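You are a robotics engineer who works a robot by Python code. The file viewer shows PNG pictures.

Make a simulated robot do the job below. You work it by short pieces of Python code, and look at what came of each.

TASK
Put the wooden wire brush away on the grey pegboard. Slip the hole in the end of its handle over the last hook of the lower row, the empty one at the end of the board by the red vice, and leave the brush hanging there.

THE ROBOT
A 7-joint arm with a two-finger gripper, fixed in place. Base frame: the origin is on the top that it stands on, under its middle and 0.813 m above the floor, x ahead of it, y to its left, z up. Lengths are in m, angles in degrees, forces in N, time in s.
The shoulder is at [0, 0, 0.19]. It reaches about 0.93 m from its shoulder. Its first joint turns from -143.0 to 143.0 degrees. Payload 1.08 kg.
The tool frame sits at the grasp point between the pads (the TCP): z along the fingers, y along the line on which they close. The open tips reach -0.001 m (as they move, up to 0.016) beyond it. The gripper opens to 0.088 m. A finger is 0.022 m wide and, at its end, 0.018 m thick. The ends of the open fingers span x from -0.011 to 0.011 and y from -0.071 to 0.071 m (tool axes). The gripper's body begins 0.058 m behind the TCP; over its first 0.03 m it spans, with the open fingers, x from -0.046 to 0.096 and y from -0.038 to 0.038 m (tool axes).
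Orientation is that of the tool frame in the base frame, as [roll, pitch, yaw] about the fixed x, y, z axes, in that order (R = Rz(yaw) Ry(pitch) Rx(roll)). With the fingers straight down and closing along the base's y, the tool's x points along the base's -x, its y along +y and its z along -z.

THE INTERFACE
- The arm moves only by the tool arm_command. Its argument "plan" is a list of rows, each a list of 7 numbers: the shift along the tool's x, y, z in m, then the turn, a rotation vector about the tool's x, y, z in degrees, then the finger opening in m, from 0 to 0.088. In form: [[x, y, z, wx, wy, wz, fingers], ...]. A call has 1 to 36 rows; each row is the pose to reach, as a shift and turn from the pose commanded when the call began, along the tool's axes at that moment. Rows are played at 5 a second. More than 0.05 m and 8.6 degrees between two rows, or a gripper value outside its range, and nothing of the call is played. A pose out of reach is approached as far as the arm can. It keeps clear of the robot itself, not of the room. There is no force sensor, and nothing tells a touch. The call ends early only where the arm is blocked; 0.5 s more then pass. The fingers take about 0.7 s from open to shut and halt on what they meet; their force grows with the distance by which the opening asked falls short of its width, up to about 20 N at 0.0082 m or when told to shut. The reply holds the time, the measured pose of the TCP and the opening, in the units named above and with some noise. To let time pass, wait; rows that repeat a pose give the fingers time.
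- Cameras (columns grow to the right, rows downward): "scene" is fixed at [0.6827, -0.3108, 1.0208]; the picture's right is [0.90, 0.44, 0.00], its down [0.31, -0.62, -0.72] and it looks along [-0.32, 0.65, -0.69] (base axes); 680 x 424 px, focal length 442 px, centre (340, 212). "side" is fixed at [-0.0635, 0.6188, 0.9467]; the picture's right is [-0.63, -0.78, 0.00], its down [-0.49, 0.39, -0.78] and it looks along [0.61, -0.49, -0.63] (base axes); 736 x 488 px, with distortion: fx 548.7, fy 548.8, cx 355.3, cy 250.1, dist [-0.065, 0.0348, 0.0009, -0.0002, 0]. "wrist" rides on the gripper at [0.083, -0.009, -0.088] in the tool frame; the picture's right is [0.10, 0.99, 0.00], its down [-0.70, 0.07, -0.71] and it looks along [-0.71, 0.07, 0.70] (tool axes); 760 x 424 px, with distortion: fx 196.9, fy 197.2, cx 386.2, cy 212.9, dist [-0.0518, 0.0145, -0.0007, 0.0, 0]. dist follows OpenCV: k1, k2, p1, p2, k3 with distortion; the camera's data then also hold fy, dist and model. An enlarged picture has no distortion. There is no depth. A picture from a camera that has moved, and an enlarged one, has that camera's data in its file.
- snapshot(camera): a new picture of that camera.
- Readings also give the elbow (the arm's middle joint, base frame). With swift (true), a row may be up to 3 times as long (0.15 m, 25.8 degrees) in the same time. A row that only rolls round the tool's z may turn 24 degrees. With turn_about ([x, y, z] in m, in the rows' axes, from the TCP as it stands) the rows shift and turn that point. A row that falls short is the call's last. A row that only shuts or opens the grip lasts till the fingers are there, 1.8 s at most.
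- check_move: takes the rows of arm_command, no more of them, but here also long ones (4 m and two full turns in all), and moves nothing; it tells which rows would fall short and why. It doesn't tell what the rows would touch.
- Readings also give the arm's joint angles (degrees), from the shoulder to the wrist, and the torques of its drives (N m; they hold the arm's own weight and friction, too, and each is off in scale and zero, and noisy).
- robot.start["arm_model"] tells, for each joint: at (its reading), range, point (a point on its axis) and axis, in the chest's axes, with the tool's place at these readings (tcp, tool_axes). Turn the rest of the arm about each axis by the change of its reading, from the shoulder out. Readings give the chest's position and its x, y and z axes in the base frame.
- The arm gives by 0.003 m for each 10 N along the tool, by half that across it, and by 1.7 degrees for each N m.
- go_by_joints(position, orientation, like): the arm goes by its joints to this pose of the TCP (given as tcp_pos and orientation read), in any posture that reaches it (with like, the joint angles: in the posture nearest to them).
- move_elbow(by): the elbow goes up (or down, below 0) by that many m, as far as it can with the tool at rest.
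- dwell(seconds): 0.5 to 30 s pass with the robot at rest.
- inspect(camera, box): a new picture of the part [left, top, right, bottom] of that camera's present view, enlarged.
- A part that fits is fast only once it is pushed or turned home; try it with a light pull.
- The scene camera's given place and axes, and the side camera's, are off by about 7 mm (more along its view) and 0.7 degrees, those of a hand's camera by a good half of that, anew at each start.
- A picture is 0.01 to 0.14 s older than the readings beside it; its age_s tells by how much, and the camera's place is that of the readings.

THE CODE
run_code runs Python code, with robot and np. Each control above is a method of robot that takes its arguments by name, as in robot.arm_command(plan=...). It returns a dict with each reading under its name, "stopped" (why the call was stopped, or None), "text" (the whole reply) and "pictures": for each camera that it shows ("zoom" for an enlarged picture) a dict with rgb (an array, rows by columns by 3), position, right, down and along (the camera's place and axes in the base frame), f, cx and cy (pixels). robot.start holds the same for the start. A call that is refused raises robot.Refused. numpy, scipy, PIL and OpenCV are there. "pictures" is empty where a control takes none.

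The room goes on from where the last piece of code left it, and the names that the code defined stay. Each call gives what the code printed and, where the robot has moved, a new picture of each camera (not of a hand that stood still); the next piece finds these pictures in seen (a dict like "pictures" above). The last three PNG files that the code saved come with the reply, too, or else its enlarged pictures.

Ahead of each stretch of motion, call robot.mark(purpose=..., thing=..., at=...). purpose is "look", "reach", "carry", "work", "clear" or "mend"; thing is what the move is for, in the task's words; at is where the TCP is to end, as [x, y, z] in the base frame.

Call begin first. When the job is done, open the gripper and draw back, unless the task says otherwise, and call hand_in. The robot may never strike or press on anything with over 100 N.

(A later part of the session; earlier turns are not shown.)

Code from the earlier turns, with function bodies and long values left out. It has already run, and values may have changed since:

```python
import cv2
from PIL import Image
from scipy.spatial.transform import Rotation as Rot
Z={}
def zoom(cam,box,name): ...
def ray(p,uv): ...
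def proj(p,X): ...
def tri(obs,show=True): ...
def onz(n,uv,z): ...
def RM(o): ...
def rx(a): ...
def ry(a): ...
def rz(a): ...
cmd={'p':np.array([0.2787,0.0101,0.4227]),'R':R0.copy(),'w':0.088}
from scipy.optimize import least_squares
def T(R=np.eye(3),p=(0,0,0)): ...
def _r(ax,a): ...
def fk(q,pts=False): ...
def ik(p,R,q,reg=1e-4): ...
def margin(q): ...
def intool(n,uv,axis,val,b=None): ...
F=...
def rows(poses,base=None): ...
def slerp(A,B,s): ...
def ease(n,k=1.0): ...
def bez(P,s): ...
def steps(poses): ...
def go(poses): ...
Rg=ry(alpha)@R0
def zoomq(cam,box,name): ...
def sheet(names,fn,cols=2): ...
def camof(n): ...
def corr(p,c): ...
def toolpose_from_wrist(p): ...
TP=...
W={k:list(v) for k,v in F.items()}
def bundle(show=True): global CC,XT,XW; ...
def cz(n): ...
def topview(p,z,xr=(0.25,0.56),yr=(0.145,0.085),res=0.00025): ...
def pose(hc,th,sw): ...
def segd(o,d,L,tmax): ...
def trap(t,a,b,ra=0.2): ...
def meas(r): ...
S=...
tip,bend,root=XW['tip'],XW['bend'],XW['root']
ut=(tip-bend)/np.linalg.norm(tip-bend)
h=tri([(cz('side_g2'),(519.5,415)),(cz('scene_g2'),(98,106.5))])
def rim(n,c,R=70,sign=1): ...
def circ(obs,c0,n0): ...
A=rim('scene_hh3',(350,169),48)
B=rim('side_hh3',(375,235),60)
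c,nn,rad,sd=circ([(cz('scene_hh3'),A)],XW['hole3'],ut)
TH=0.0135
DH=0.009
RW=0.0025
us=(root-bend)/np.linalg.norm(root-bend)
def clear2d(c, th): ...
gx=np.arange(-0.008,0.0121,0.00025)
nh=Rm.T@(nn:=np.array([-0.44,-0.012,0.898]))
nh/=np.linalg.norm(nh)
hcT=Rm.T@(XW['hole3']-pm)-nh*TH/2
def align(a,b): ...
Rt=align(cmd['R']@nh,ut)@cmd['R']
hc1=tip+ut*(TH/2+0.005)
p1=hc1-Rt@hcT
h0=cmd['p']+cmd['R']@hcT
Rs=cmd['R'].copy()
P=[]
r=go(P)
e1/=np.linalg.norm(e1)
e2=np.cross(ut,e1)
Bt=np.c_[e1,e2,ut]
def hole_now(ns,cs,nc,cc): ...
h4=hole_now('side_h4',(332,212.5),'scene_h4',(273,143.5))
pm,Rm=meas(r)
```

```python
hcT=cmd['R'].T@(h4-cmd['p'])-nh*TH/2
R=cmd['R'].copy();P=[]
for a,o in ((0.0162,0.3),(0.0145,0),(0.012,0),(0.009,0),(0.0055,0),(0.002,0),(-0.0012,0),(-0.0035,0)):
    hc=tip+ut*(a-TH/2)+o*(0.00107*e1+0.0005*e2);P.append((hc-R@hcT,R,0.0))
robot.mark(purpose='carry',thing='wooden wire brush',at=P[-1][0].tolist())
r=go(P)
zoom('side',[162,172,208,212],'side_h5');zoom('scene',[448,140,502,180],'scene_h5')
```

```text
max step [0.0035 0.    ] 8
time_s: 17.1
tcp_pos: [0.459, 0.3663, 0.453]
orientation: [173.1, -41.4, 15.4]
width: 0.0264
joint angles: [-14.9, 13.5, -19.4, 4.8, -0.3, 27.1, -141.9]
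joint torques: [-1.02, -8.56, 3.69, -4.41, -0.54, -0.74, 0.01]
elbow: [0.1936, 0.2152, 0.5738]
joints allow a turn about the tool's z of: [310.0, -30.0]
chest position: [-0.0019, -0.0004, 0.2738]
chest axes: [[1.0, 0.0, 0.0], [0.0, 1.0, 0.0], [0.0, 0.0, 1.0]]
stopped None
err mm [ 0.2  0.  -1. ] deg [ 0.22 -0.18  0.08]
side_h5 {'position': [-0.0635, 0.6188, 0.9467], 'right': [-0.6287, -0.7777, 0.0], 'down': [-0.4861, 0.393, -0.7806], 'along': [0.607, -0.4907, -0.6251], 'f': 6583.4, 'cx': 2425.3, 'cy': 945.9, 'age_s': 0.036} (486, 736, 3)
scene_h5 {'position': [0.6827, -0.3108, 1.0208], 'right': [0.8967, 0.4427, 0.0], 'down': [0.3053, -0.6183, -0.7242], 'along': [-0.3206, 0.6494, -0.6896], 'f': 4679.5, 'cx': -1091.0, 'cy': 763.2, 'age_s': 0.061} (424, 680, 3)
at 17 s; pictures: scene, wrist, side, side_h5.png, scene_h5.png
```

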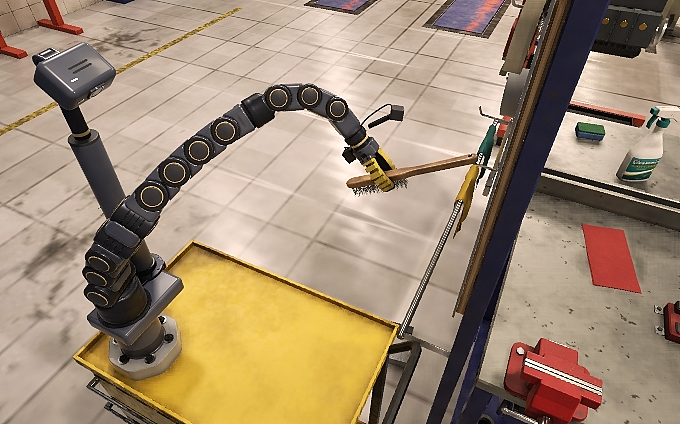

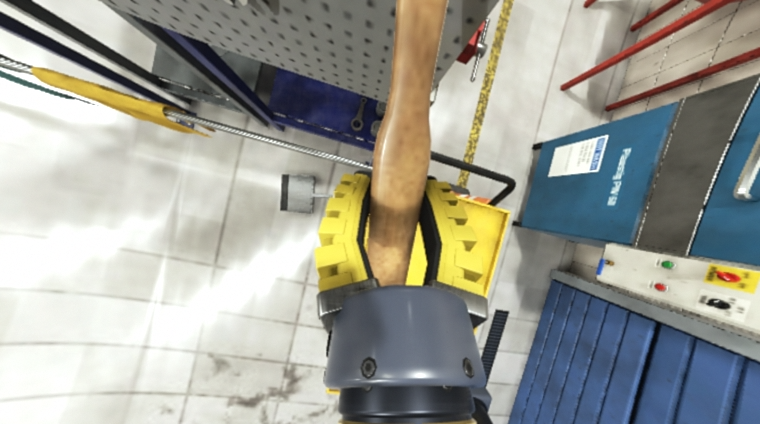

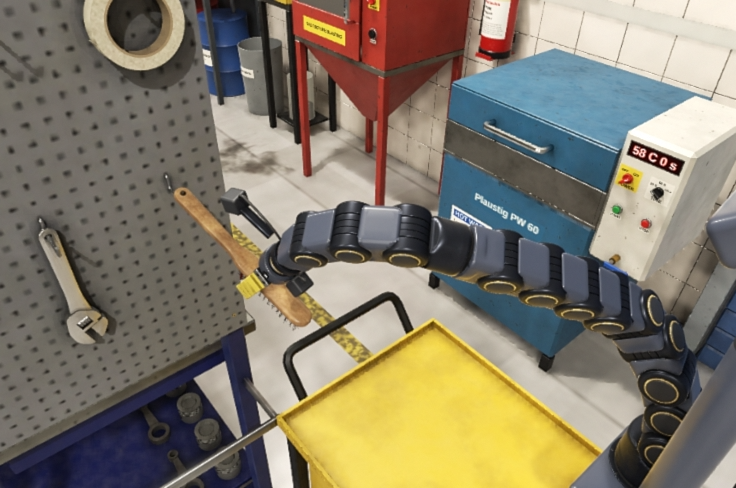

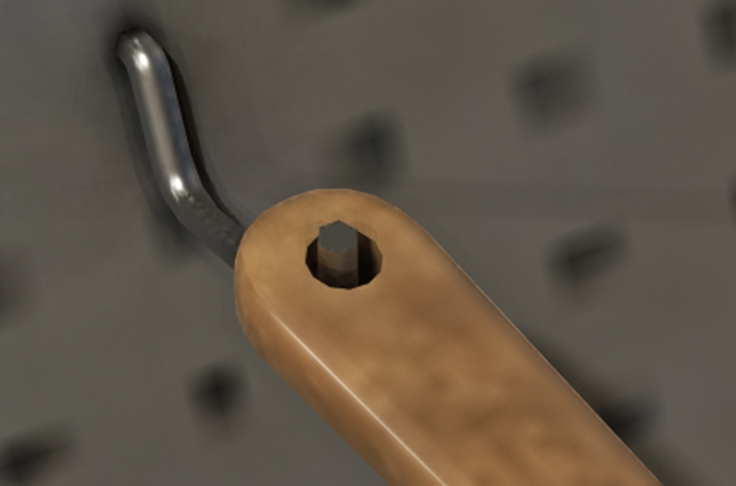

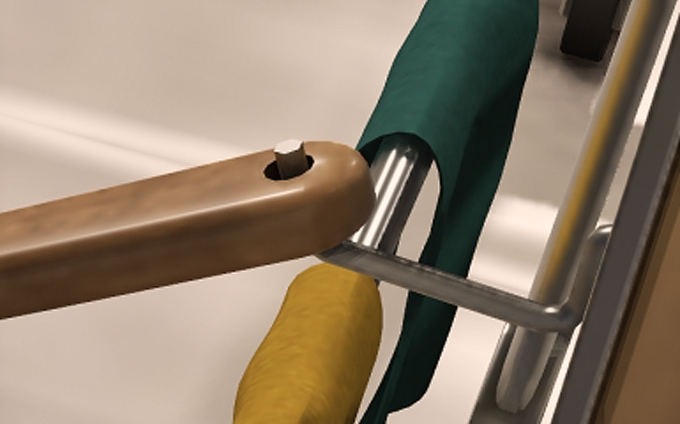

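```python
h5=hole_now('side_h5',(343.5,258.5),'scene_h5',(289,167.5))
pm,Rm=meas(r);print('tool',Rm.T@(h5-pm));print('cmd tool',cmd['R'].T@(h5-cmd['p']))
TAB=np.array([[25,-4.25,9.3],[30,-3.3,7.3],[35,-2.6,5.8],[40,-1.9,4.7],[45,-1.,3.7],[50,0,2.75],[56,1.4,1.75],[62,2.8,1.0],[67,4.1,.5],[72,5.4,0.05],[77,6.9,-.3],[82,9,-.5],[87,12,-.65]])
def hc_at(th):
    x,z=np.interp(th,TAB[:,0],TAB[:,1])/1000,np.interp(th,TAB[:,0],TAB[:,2])/1000
    return bend+[x,us[1]/us[0]*max(x,0),z]
R25=cmd['R'].copy()
def Rat(th,sw=0): 
    R=ry(-(th-25))@R25;return Rot.from_rotvec(np.radians(sw)*(R@nh)).as_matrix()@R
hT=np.array([0.1611,-0.0004,0.0368])-nh*TH/2
off=h5-ut*TH/2-(cmd['p']+cmd['R']@hT);print('offset',off*1000)
PP=[(hc_at(th)-off-Rat(th)@hT,Rat(th),0.0) for th in np.linspace(27,87,31)]
print(robot.check_move(plan=rows(PP))['text'])
```

```text
[0.6005 0.4011 0.5323] res mm [[0.0, 0.0, 0.1], [-0.0, -0.0, -0.1]]
hole top from tip (toward board, left, along) mm [-0.72 -0.34 -3.83]
tool [ 0.16171091 -0.00041746  0.03703161]
cmd tool [ 0.16136277 -0.00040563  0.03726757]
offset [ 0.49939966  0.0838389  -0.17684995]
every row is in reach
at 17 s; pictures: scene, wrist, side
```

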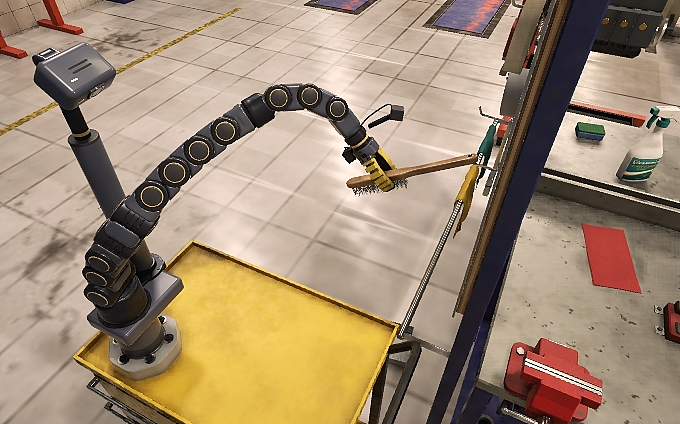

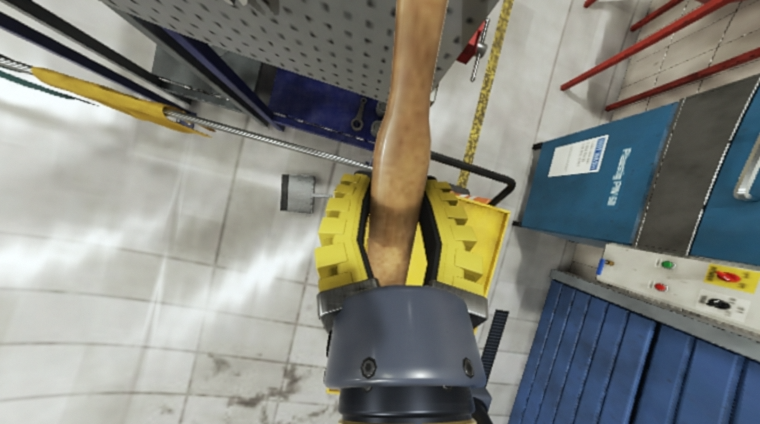

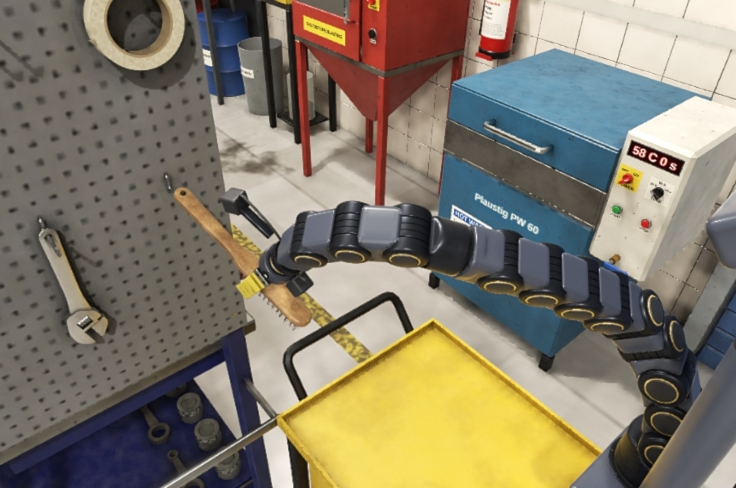

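```python
off=np.array([0.0004,0.0001,-0.0001])
P=[(hc_at(th)-off-Rat(th)@hT,Rat(th),0.0) for th in 25+20*ease(12,0.6)]
robot.mark(purpose='carry',thing='wooden wire brush',at=P[-1][0].tolist())
r=go(P)
zoom('side',[162,176,208,216],'side_h6');zoom('scene',[448,146,502,186],'scene_h6')
```

```text
max step [0.007  2.2196] 12
time_s: 19.8
tcp_pos: [0.4969, 0.3659, 0.4042]
orientation: [162.5, -60.2, 23.6]
width: 0.0267
joint angles: [-8.0, 11.1, -29.2, 11.0, -8.4, 15.6, -123.4]
joint torques: [-0.78, -8.16, 5.02, -3.73, -0.63, -0.41, -0.03]
elbow: [0.1706, 0.2336, 0.5296]
joints allow a turn about the tool's z of: [290.0, -50.0]
chest position: [-0.0019, -0.0004, 0.2738]
chest axes: [[1.0, 0.0, 0.0], [0.0, 1.0, 0.0], [0.0, 0.0, 1.0]]
stopped None
err mm [ 0.9 -0.7 -0.2] deg [ 0.12 -0.08  0.  ]
side_h6 {'position': [-0.0635, 0.6188, 0.9467], 'right': [-0.6287, -0.7777, 0.0], 'down': [-0.4861, 0.393, -0.7806], 'along': [0.607, -0.4907, -0.6251], 'f': 6583.4, 'cx': 2425.3, 'cy': 897.5, 'age_s': 0.071} (486, 736, 3)
scene_h6 {'position': [0.6827, -0.3108, 1.0208], 'right': [0.8967, 0.4427, 0.0], 'down': [0.3053, -0.6183, -0.7242], 'along': [-0.3206, 0.6494, -0.6896], 'f': 4679.5, 'cx': -1091.0, 'cy': 699.6, 'age_s': 0.095} (424, 680, 3)
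at 20 s; pictures: scene, wrist, side, side_h6.png, scene_h6.png
```

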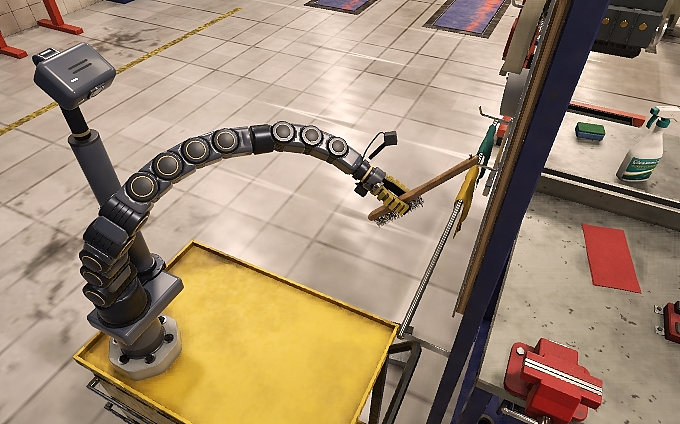

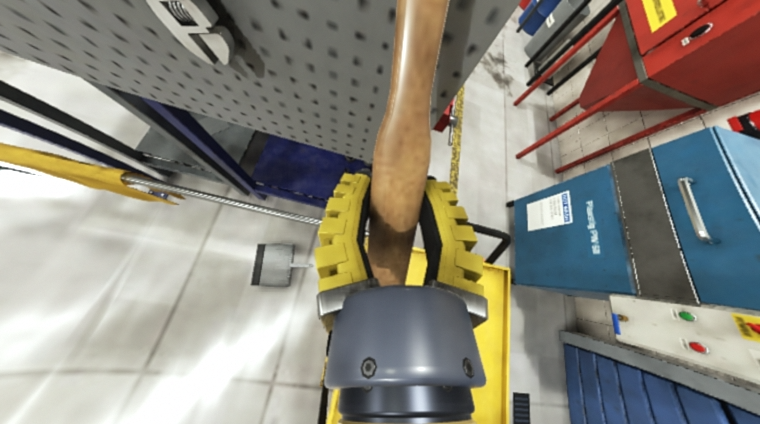

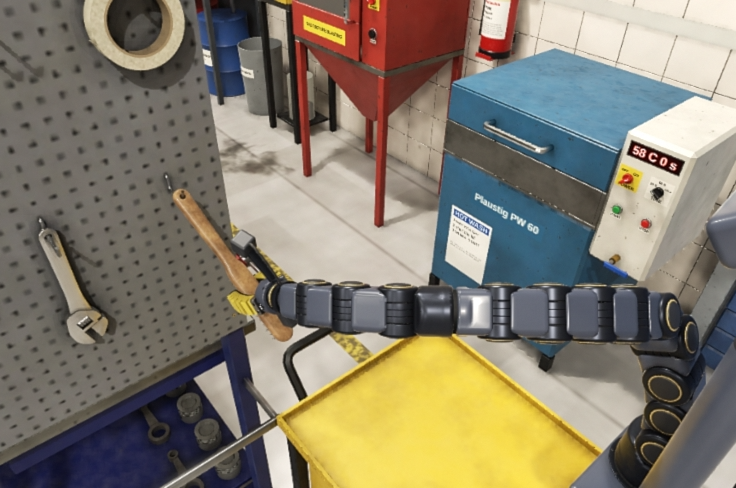

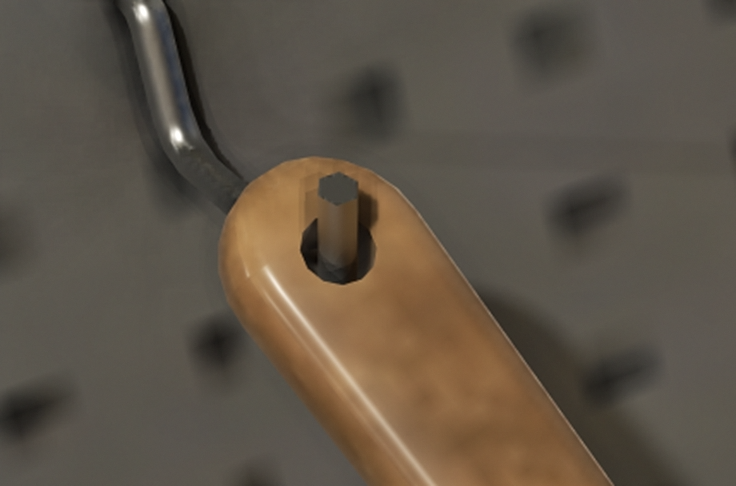

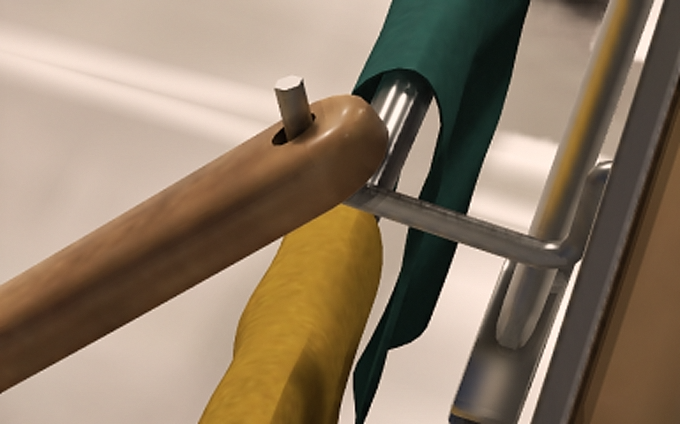

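```python
def report(h,th):
    pm,Rm=meas(r);n=Rm@nh;hc=h-n*TH/2
    print('hole middle from bend',np.round(1000*(hc-bend),2),'plan',np.round(1000*(hc_at(th)-bend),2),'tool',np.round(Rm.T@(h-pm),4),'clear',clear2d((hc-bend)[[0,2]],th)*1000)
h6=hole_now('side_h6',(338,249),'scene_h6',(294,129.5));report(h6,45)
zoom('wrist',[290,0,510,295],'wrist_s6')
a=Z['wrist_s3']['rgb'];b=Z['wrist_s6']['rgb'];Image.fromarray(np.hstack([a[:,250:520],b[:,250:520]])).resize((1080,844)).save('cmp.png')
zoom('scene',[345,125,505,235],'scene_b6')
```

```text
[0.6022 0.4022 0.5266] res mm [[-0.0, -0.0, -0.0], [0.0, 0.0, 0.0]]
hole top from tip (toward board, left, along) mm [-1.56  0.79 -9.77]
hole middle from bend [-1.01  0.79  3.95] plan [-1.   0.   3.7] tool [ 0.1614 -0.0022  0.0366] clear -0.08205247061132898
wrist_s6 {'position': [0.4553, 0.3881, 0.5161], 'right': [0.19, -0.9524, 0.2385], 'down': [-0.9327, -0.2509, -0.2591], 'along': [0.3066, -0.1732, -0.936], 'f': 270.8, 'cx': 359.9, 'cy': 305.5, 'age_s': 0.041} (422, 760, 3)
scene_b6 {'position': [0.6827, -0.3108, 1.0208], 'right': [0.8967, 0.4427, 0.0], 'down': [0.3053, -0.6183, -0.7242], 'along': [-0.3206, 0.6494, -0.6896], 'f': 1701.6, 'cx': 12.4, 'cy': 335.3, 'age_s': 0.095} (424, 680, 3)
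at 20 s; pictures: wrist_s6.png, cmp.png, scene_b6.png
```

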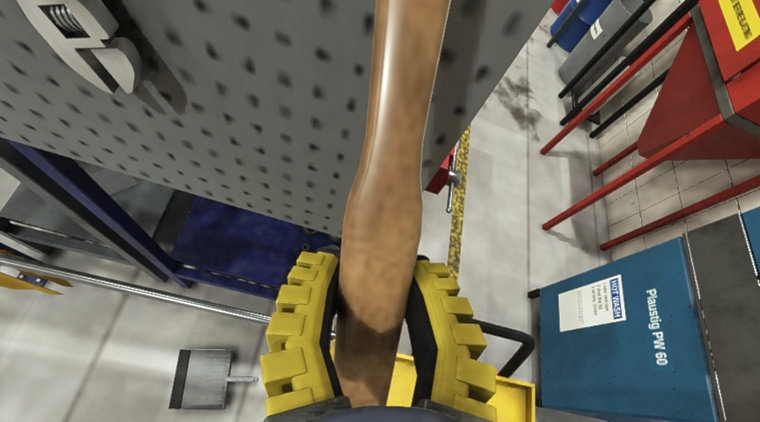

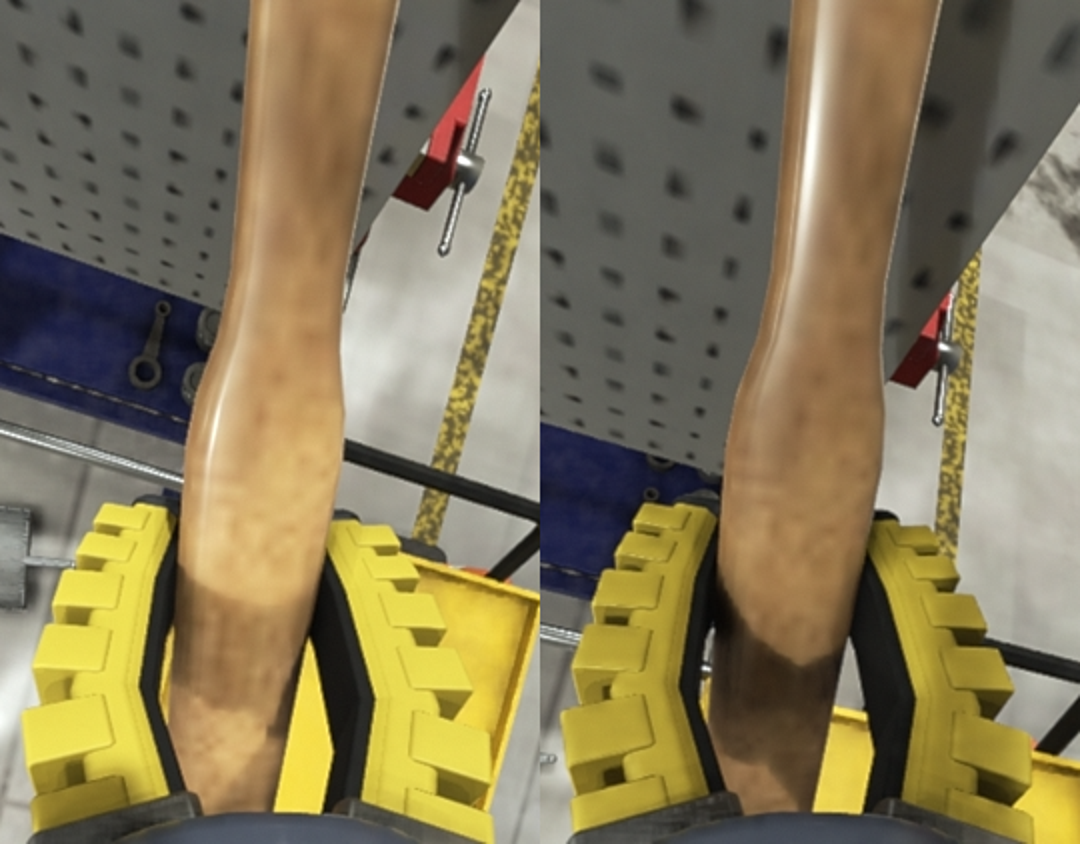

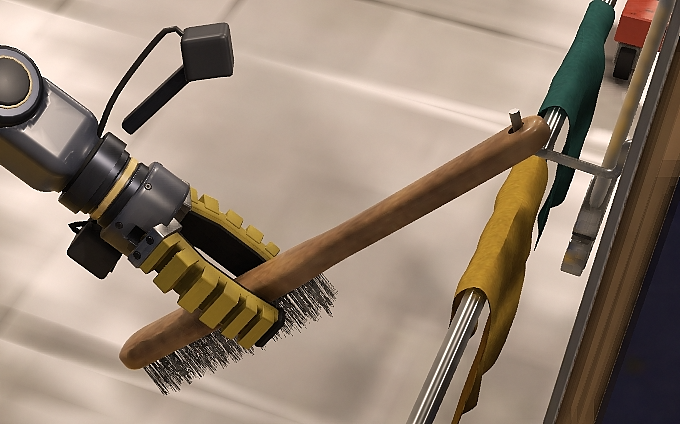

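```python
off0=off.copy();off=off0+[0,0.0005,0.0002]
P=[(hc_at(45+25*s)-(off0+(off-off0)*min(1,3*s))-Rat(45+25*s)@hT,Rat(45+25*s),0.0) for s in ease(15,0.6)]
c=robot.check_move(plan=rows(P))['text'];print(c)
if c.startswith('every'):
    robot.mark(purpose='carry',thing='wooden wire brush',at=P[-1][0].tolist())
    r=go(P)
    zoom('side',[162,176,208,216],'side_h7');zoom('scene',[448,146,502,186],'scene_h7');zoom('wrist',[290,0,510,295],'wrist_s7')
```

```text
every row is in reach
max step [0.0069 2.2346] 15
time_s: 23.3
tcp_pos: [0.5633, 0.3663, 0.3648]
orientation: [106.8, -78.2, 76.7]
width: 0.0267
joint angles: [2.0, 17.7, -35.6, 9.2, -65.3, 16.4, -79.0]
joint torques: [-0.8, -6.89, 3.85, -2.2, -0.68, 0.14, -0.03]
elbow: [0.2251, 0.2226, 0.4361]
joints allow a turn about the tool's z of: [250.0, -110.0]
chest position: [-0.0019, -0.0004, 0.2738]
chest axes: [[1.0, 0.0, 0.0], [0.0, 1.0, 0.0], [0.0, 0.0, 1.0]]
stopped None
err mm [ 1.4  0.1 -0.2] deg [ 0.1  -0.03  0.02]
side_h7 {'position': [-0.0635, 0.6188, 0.9467], 'right': [-0.6287, -0.7777, 0.0], 'down': [-0.4861, 0.393, -0.7806], 'along': [0.607, -0.4907, -0.6251], 'f': 6583.4, 'cx': 2425.3, 'cy': 897.5, 'age_s': 0.055} (486, 736, 3)
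scene_h7 {'position': [0.6827, -0.3108, 1.0208], 'right': [0.8967, 0.4427, 0.0], 'down': [0.3053, -0.6183, -0.7242], 'along': [-0.3206, 0.6494, -0.6896], 'f': 4679.5, 'cx': -1091.0, 'cy': 699.6, 'age_s': 0.079} (424, 680, 3)
wrist_s7 {'position': [0.4777, 0.3869, 0.4487], 'right': [0.0698, -0.9531, 0.2946], 'down': [-0.7358, -0.2486, -0.6299], 'along': [0.6735, -0.1728, -0.7186], 'f': 270.8, 'cx': 359.9, 'cy': 305.5, 'age_s': 0.026} (422, 760, 3)
at 23 s; pictures: scene, wrist, side, side_h7.png, scene_h7.png, wrist_s7.png
```

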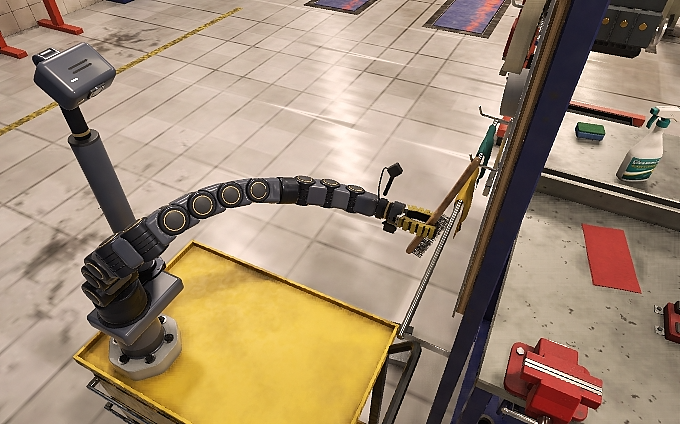

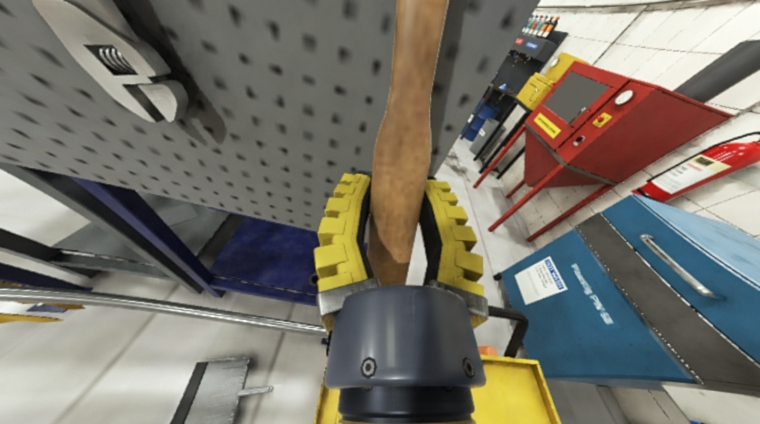

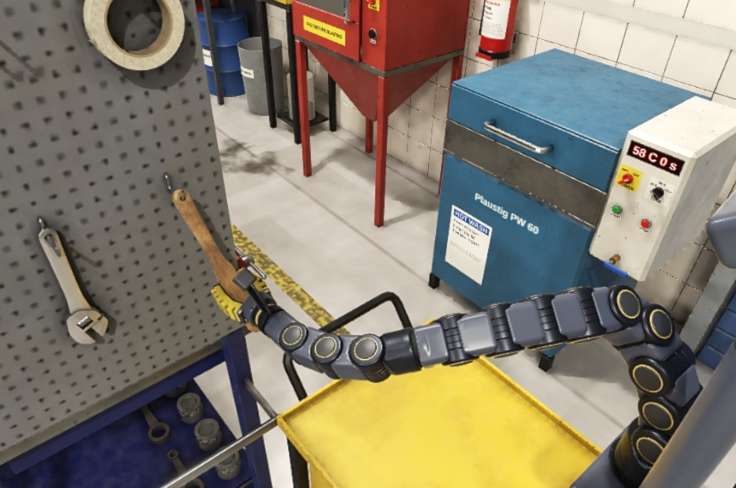

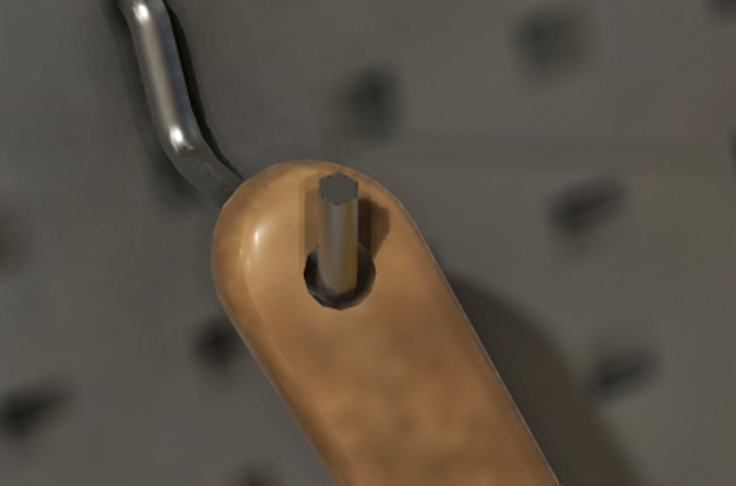

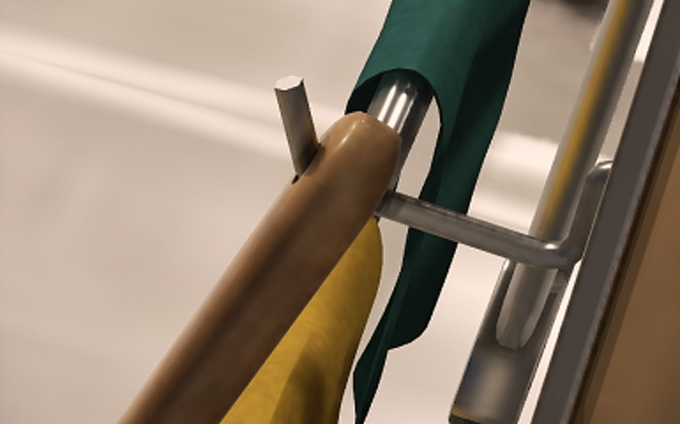

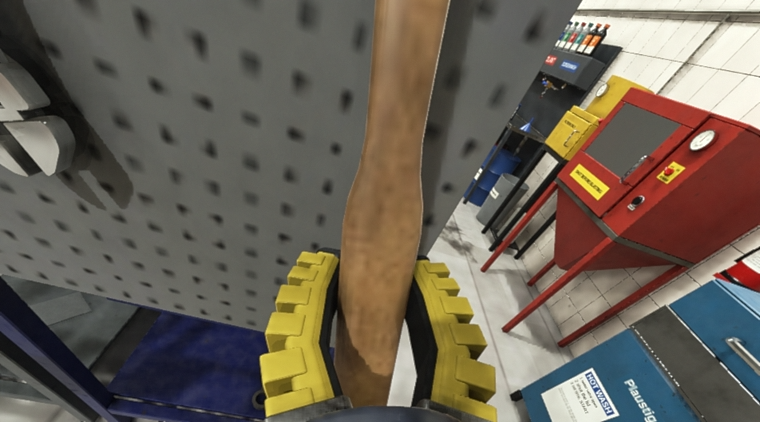

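```python
h7=hole_now('side_h7',(339.5,272.5),'scene_h7',(306,163));report(h7,70)
pm,Rm=meas(r);Rg_T=Rg.T
def shank(x,dz=0): return bend+us*(x/us[0])+[0,0,dz]
for sw in (-10,-11,-12,-13,-14): print(sw,np.round(Rat(87,sw)@hT,4),np.round(Rat(87,sw)@nh,3))
sw_end=min(np.arange(-16,-8,0.1),key=lambda s:abs((Rat(87,s)@hT)[1]));print(sw_end)
offA=off.copy();offB=off+[0.0003,0.0,0.0]
P=[]
for s in ease(16,0.6):
    th=70+17*min(1,s/0.7);sw=sw_end*np.clip((s-0.25)/0.75,0,1)
    hc=hc_at(th) if s<=0.7 else shank(0.012+0.006*(s-0.7)/0.3,-0.0012*(s-0.7)/0.3)
    R=Rat(th,sw);P.append((hc-(offA+(offB-offA)*s)-R@hT,R,0.0))
p,R,_=P[-1]
print('tcp',p,'bristle tips',[np.round(p+R@Rg.T@np.array([x,0,-0.0255]),4) for x in (-0.025,0.085)],'finger',p+R@[-0.011,0,0.016])
back=[(p-0.10*np.array([1,0,0.1]),R,0.06)]
print(steps(P),robot.check_move(plan=rows(P+back))['text'])
```

```text
[0.6058 0.4015 0.5211] res mm [[0.1, 0.0, 0.1], [-0.1, -0.0, -0.1]]
hole top from tip (toward board, left, along) mm [-6.200e-01 -1.000e-02 -1.626e+01]
hole middle from bend [4.15 0.   0.93] plan [4.88 0.07 0.23] tool [ 0.162  -0.001   0.0351] clear -0.2968463996521984
-10 [0.004  0.0063 0.1648] [-0.999 -0.003  0.051]
-11 [0.004  0.0034 0.1648] [-0.999 -0.003  0.051]
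-12 [0.004  0.0005 0.1649] [-0.999 -0.003  0.051]
-13 [ 0.004  -0.0024  0.1649] [-0.999 -0.003  0.051]
-14 [ 0.004  -0.0053  0.1648] [-0.999 -0.003  0.051]
-12.200000000000014
tcp [0.62135255 0.40121874 0.35076309] bristle tips [array([0.6486, 0.401 , 0.3738]), array([0.6406, 0.4014, 0.2641])] finger [0.63951696 0.40113268 0.34390402]
(np.float64(0.007987278002005434), np.float64(2.4385430952576757)) every row is in reach
at 23 s; pictures: scene, wrist, side
```

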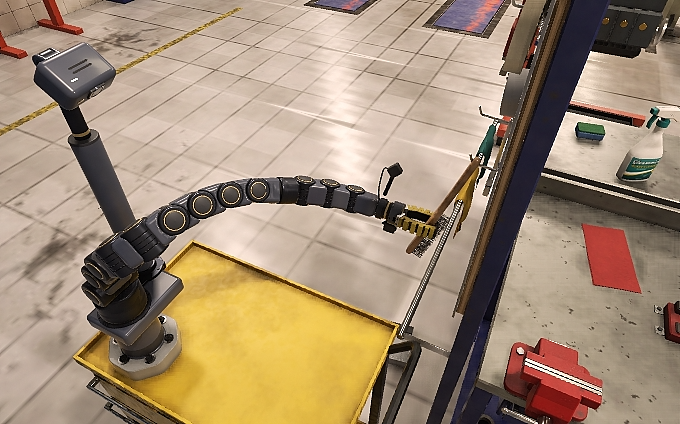

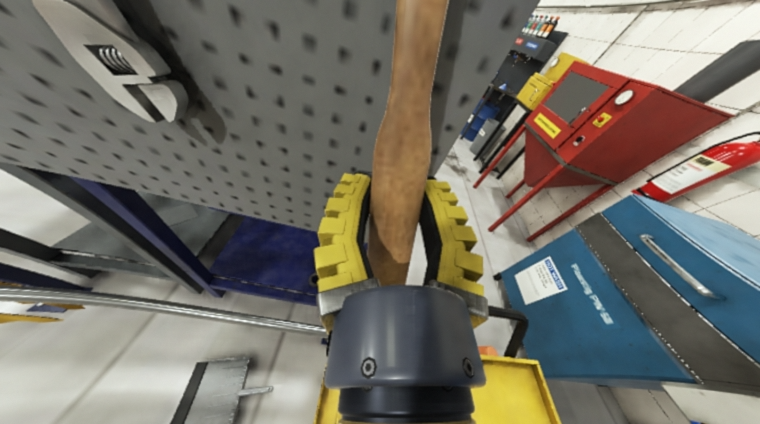

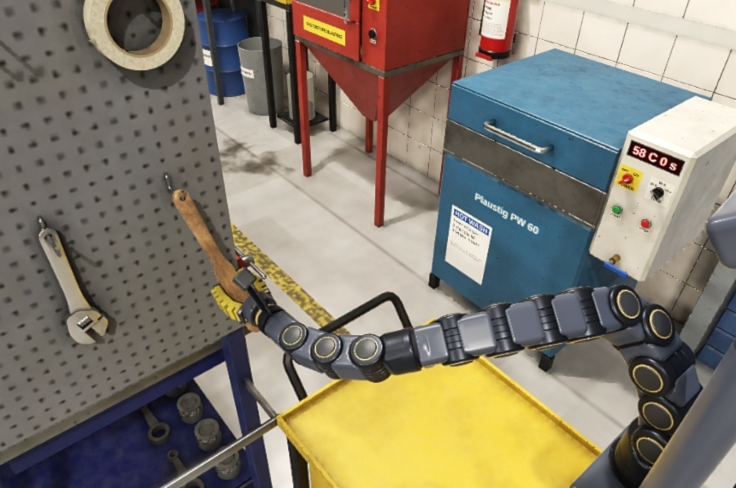

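```python
robot.mark(purpose='carry',thing='wooden wire brush',at=P[-1][0].tolist())
r=go(P)
zoom('side',[156,172,202,212],'side_h8');zoom('scene',[454,146,508,186],'scene_h8');zoom('scene',[400,140,520,280],'scene_b8')
```

```text
max step [0.008  2.4385] 16
time_s: 26.7
tcp_pos: [0.622, 0.4006, 0.3514]
orientation: [0.5, -76.0, 179.1]
width: 0.0267
joint angles: [-16.0, 31.4, -20.4, 1.4, -113.9, 20.4, -71.9]
joint torques: [-0.74, -6.91, -0.46, -1.22, -0.58, -0.17, 0.02]
elbow: [0.2993, 0.258, 0.3178]
joints allow a turn about the tool's z of: [260.0, -120.0]
chest position: [-0.0019, -0.0004, 0.2738]
chest axes: [[1.0, 0.0, 0.0], [0.0, 1.0, 0.0], [0.0, 0.0, 1.0]]
stopped None
err mm [ 0.6 -0.6  0.6] deg [-0.3  -0.18 -0.08]
side_h8 {'position': [-0.0635, 0.6188, 0.9467], 'right': [-0.6287, -0.7777, 0.0], 'down': [-0.4861, 0.393, -0.7806], 'along': [0.607, -0.4907, -0.6251], 'f': 6569.4, 'cx': 2494.5, 'cy': 944.9, 'age_s': 0.04} (486, 736, 3)
scene_h8 {'position': [0.6827, -0.3108, 1.0208], 'right': [0.8967, 0.4427, 0.0], 'down': [0.3053, -0.6183, -0.7242], 'along': [-0.3206, 0.6494, -0.6896], 'f': 4679.5, 'cx': -1154.6, 'cy': 699.6, 'age_s': 0.064} (424, 680, 3)
scene_b8 {'position': [0.6827, -0.3108, 1.0208], 'right': [0.8967, 0.4427, 0.0], 'down': [0.3053, -0.6183, -0.7242], 'along': [-0.3206, 0.6494, -0.6896], 'f': 1337.0, 'cx': -23.4, 'cy': 218.1, 'age_s': 0.064} (424, 680, 3)
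at 27 s; pictures: scene, wrist, side, side_h8.png, scene_h8.png, scene_b8.png
```

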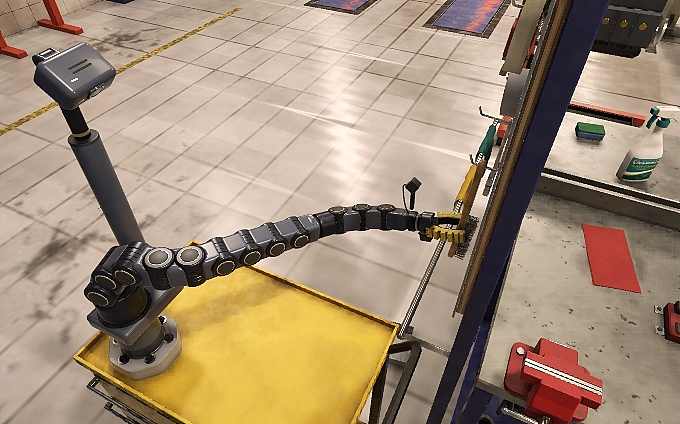

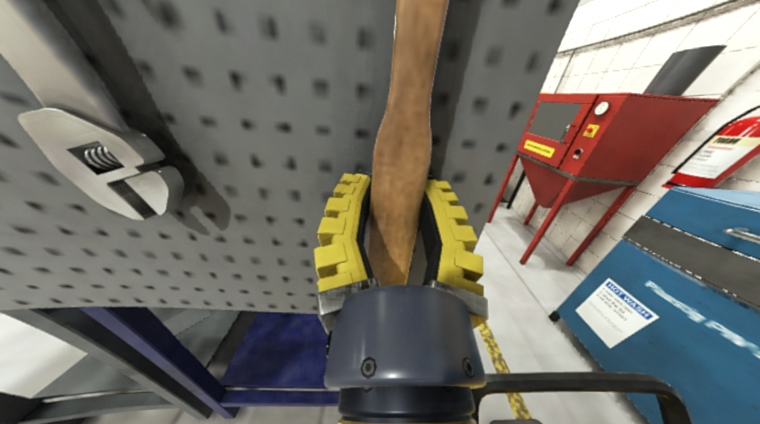

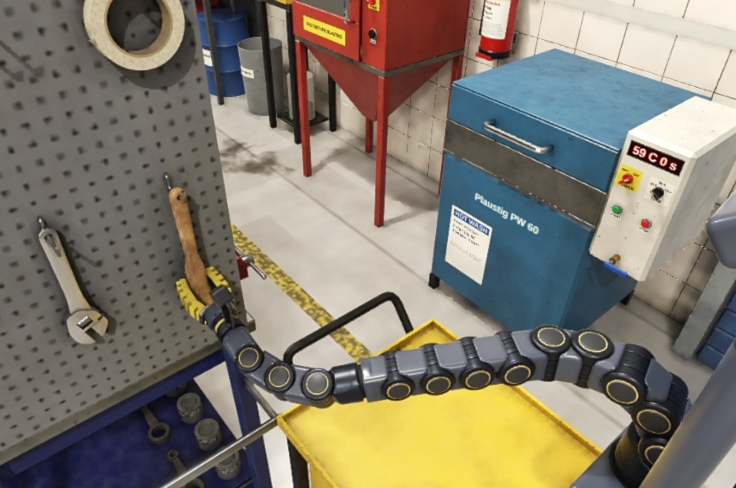

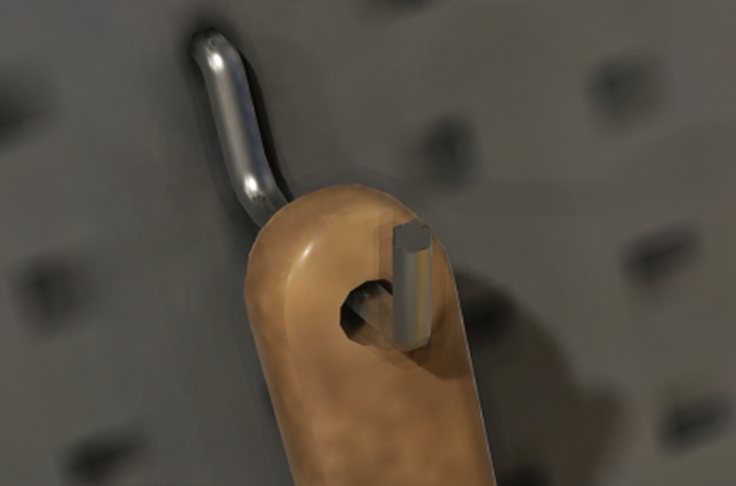

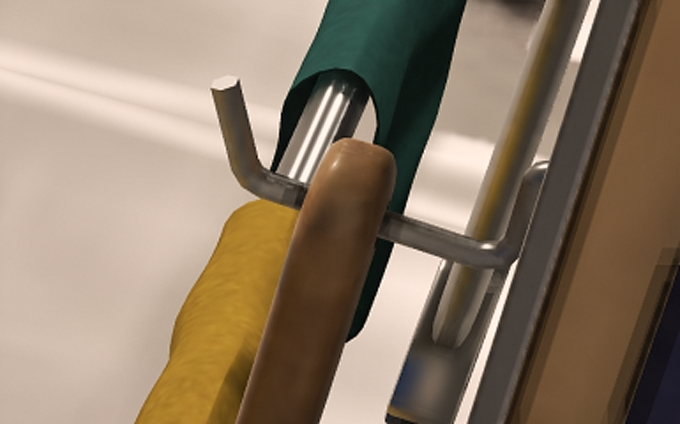

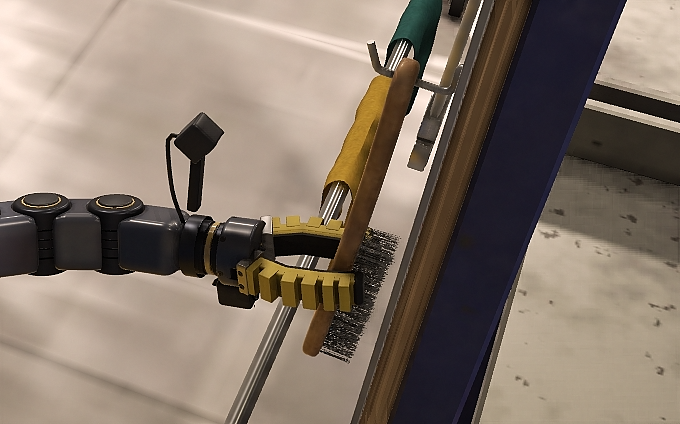

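```python
p,R=cmd['p'].copy(),cmd['R'].copy();pb=p+[-0.13,-0.015,0.0]
P=[(p,R,0.066)]+[(bez([p,p+[-0.07,0,0],pb],s),R,0.066+0.022*np.clip((s-0.2)/0.6,0,1)) for s in ease(9,0.9)]
c=robot.check_move(plan=rows(P))['text'];print(c)
if c.startswith('every'):
    robot.mark(purpose='clear',thing='wooden wire brush',at=pb.tolist())
    r=go(P)
    zoom('side',[156,172,202,212],'side_h9');zoom('scene',[454,146,508,186],'scene_h9');zoom('side',[20,150,300,365],'side_b9')
```

```text
every row is in reach
max step [0.0219 0.    ] 10
time_s: 29.4
tcp_pos: [0.4919, 0.3835, 0.3512]
orientation: [-1.1, -76.1, -179.4]
width: 0.0858
joint angles: [-16.2, 18.6, -34.4, 15.1, -83.8, 23.9, -41.0]
joint torques: [-0.84, -6.73, 3.1, -1.74, -0.62, 0.41, -0.03]
elbow: [0.1703, 0.2764, 0.4019]
joints allow a turn about the tool's z of: [210.0, -140.0]
chest position: [-0.0019, -0.0004, 0.2738]
chest axes: [[1.0, 0.0, 0.0], [0.0, 1.0, 0.0], [0.0, 0.0, 1.0]]
stopped None
err mm [ 0.5 -2.7  0.4] deg [ 0.09 -0.08 -0.13]
side_h9 {'position': [-0.0635, 0.6188, 0.9467], 'right': [-0.6287, -0.7777, 0.0], 'down': [-0.4861, 0.393, -0.7806], 'along': [0.607, -0.4907, -0.6251], 'f': 6569.4, 'cx': 2494.5, 'cy': 944.9, 'age_s': 0.074} (486, 736, 3)
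scene_h9 {'position': [0.6827, -0.3108, 1.0208], 'right': [0.8967, 0.4427, 0.0], 'down': [0.3053, -0.6183, -0.7242], 'along': [-0.3206, 0.6494, -0.6896], 'f': 4679.5, 'cx': -1154.6, 'cy': 699.6, 'age_s': 0.032} (424, 680, 3)
side_b9 {'position': [-0.0635, 0.6188, 0.9467], 'right': [-0.6287, -0.7777, 0.0], 'down': [-0.4861, 0.393, -0.7806], 'along': [0.607, -0.4907, -0.6251], 'f': 1215.2, 'cx': 808.5, 'cy': 226.9, 'age_s': 0.074} (486, 736, 3)
at 29 s; pictures: scene, wrist, side, side_h9.png, scene_h9.png, side_b9.png
```

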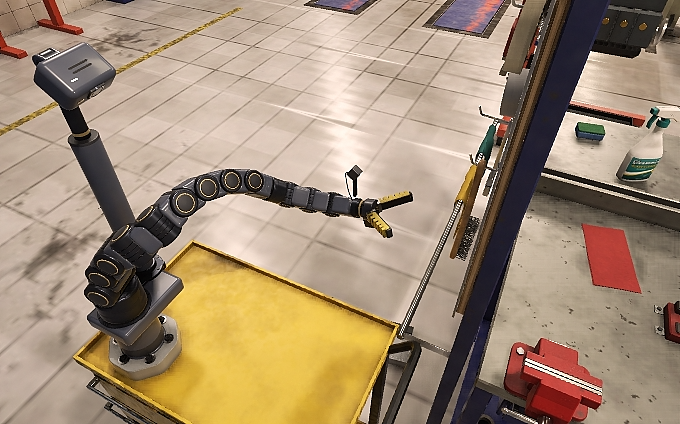

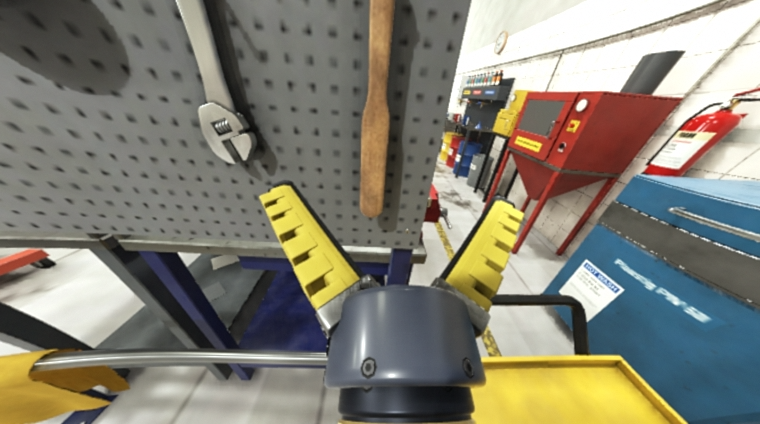

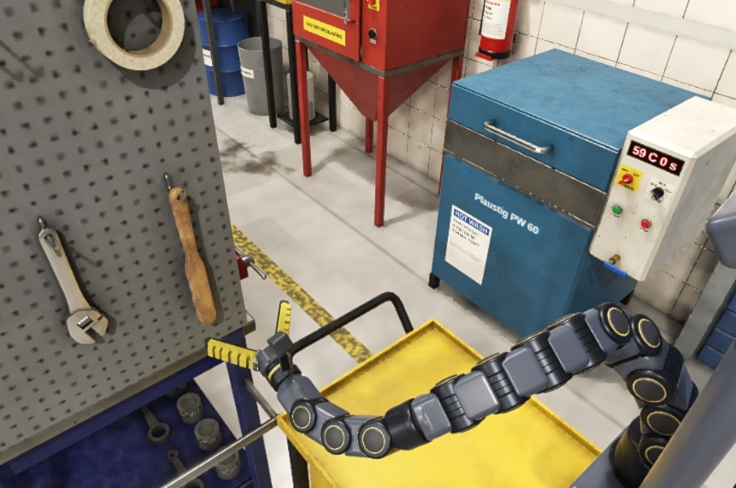

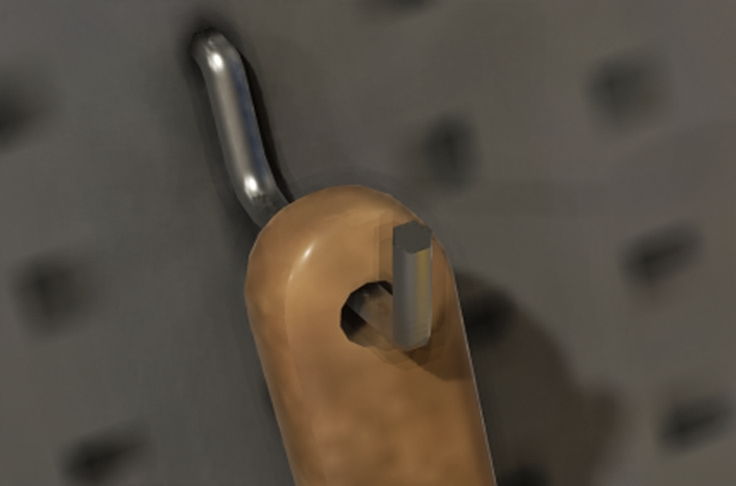

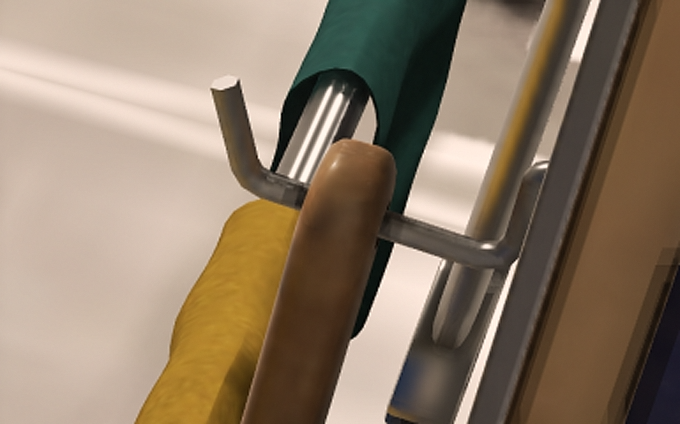

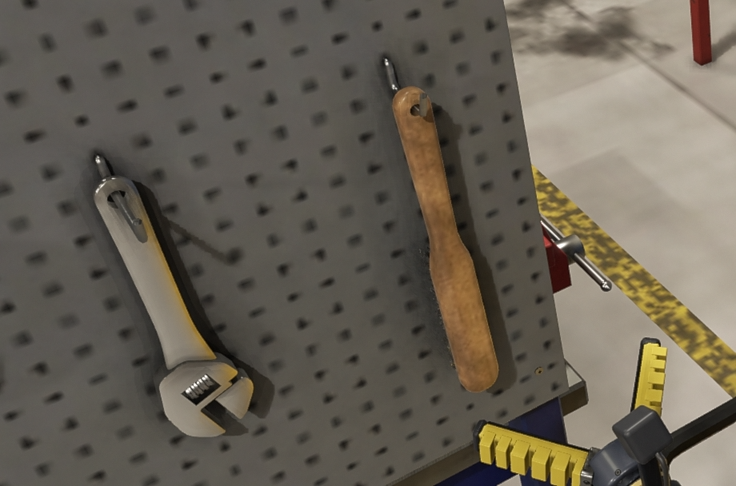

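```python
zoom('side',[20,150,300,365],'side_b10');zoom('scene',[400,140,520,280],'scene_b10')
print(np.abs(cv2.GaussianBlur(Z['side_b10']['rgb'].astype(float)-Z['side_b9']['rgb'],(0,0),2))[:400,:560].max())
```

```text
side_b10 {'position': [-0.0635, 0.6188, 0.9467], 'right': [-0.6287, -0.7777, 0.0], 'down': [-0.4861, 0.393, -0.7806], 'along': [0.607, -0.4907, -0.6251], 'f': 1215.2, 'cx': 808.5, 'cy': 226.9, 'age_s': 0.074} (486, 736, 3)
scene_b10 {'position': [0.6827, -0.3108, 1.0208], 'right': [0.8967, 0.4427, 0.0], 'down': [0.3053, -0.6183, -0.7242], 'along': [-0.3206, 0.6494, -0.6896], 'f': 1337.0, 'cx': -23.4, 'cy': 218.1, 'age_s': 0.032} (424, 680, 3)
1.2742920157191227
at 29 s; pictures: side_b10.png, scene_b10.png
```

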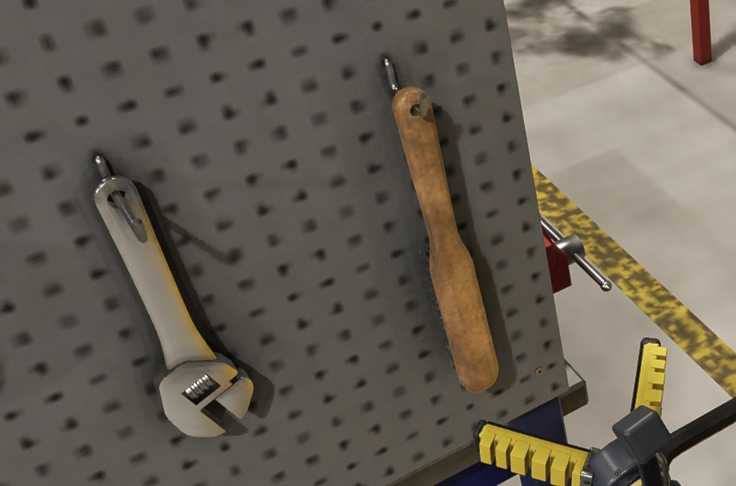

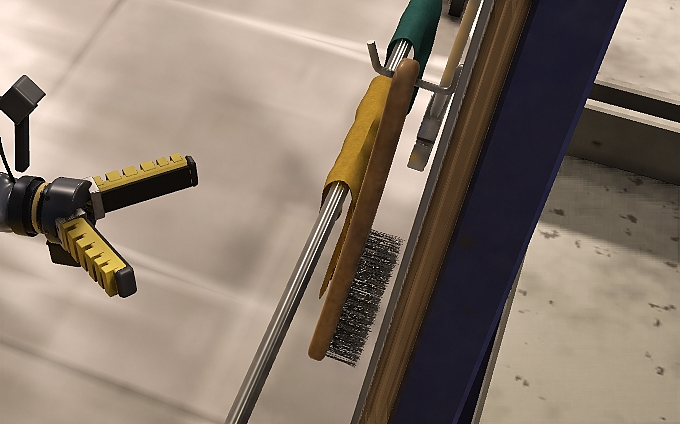

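Request:
hand_in()

```text
Handed in.
```

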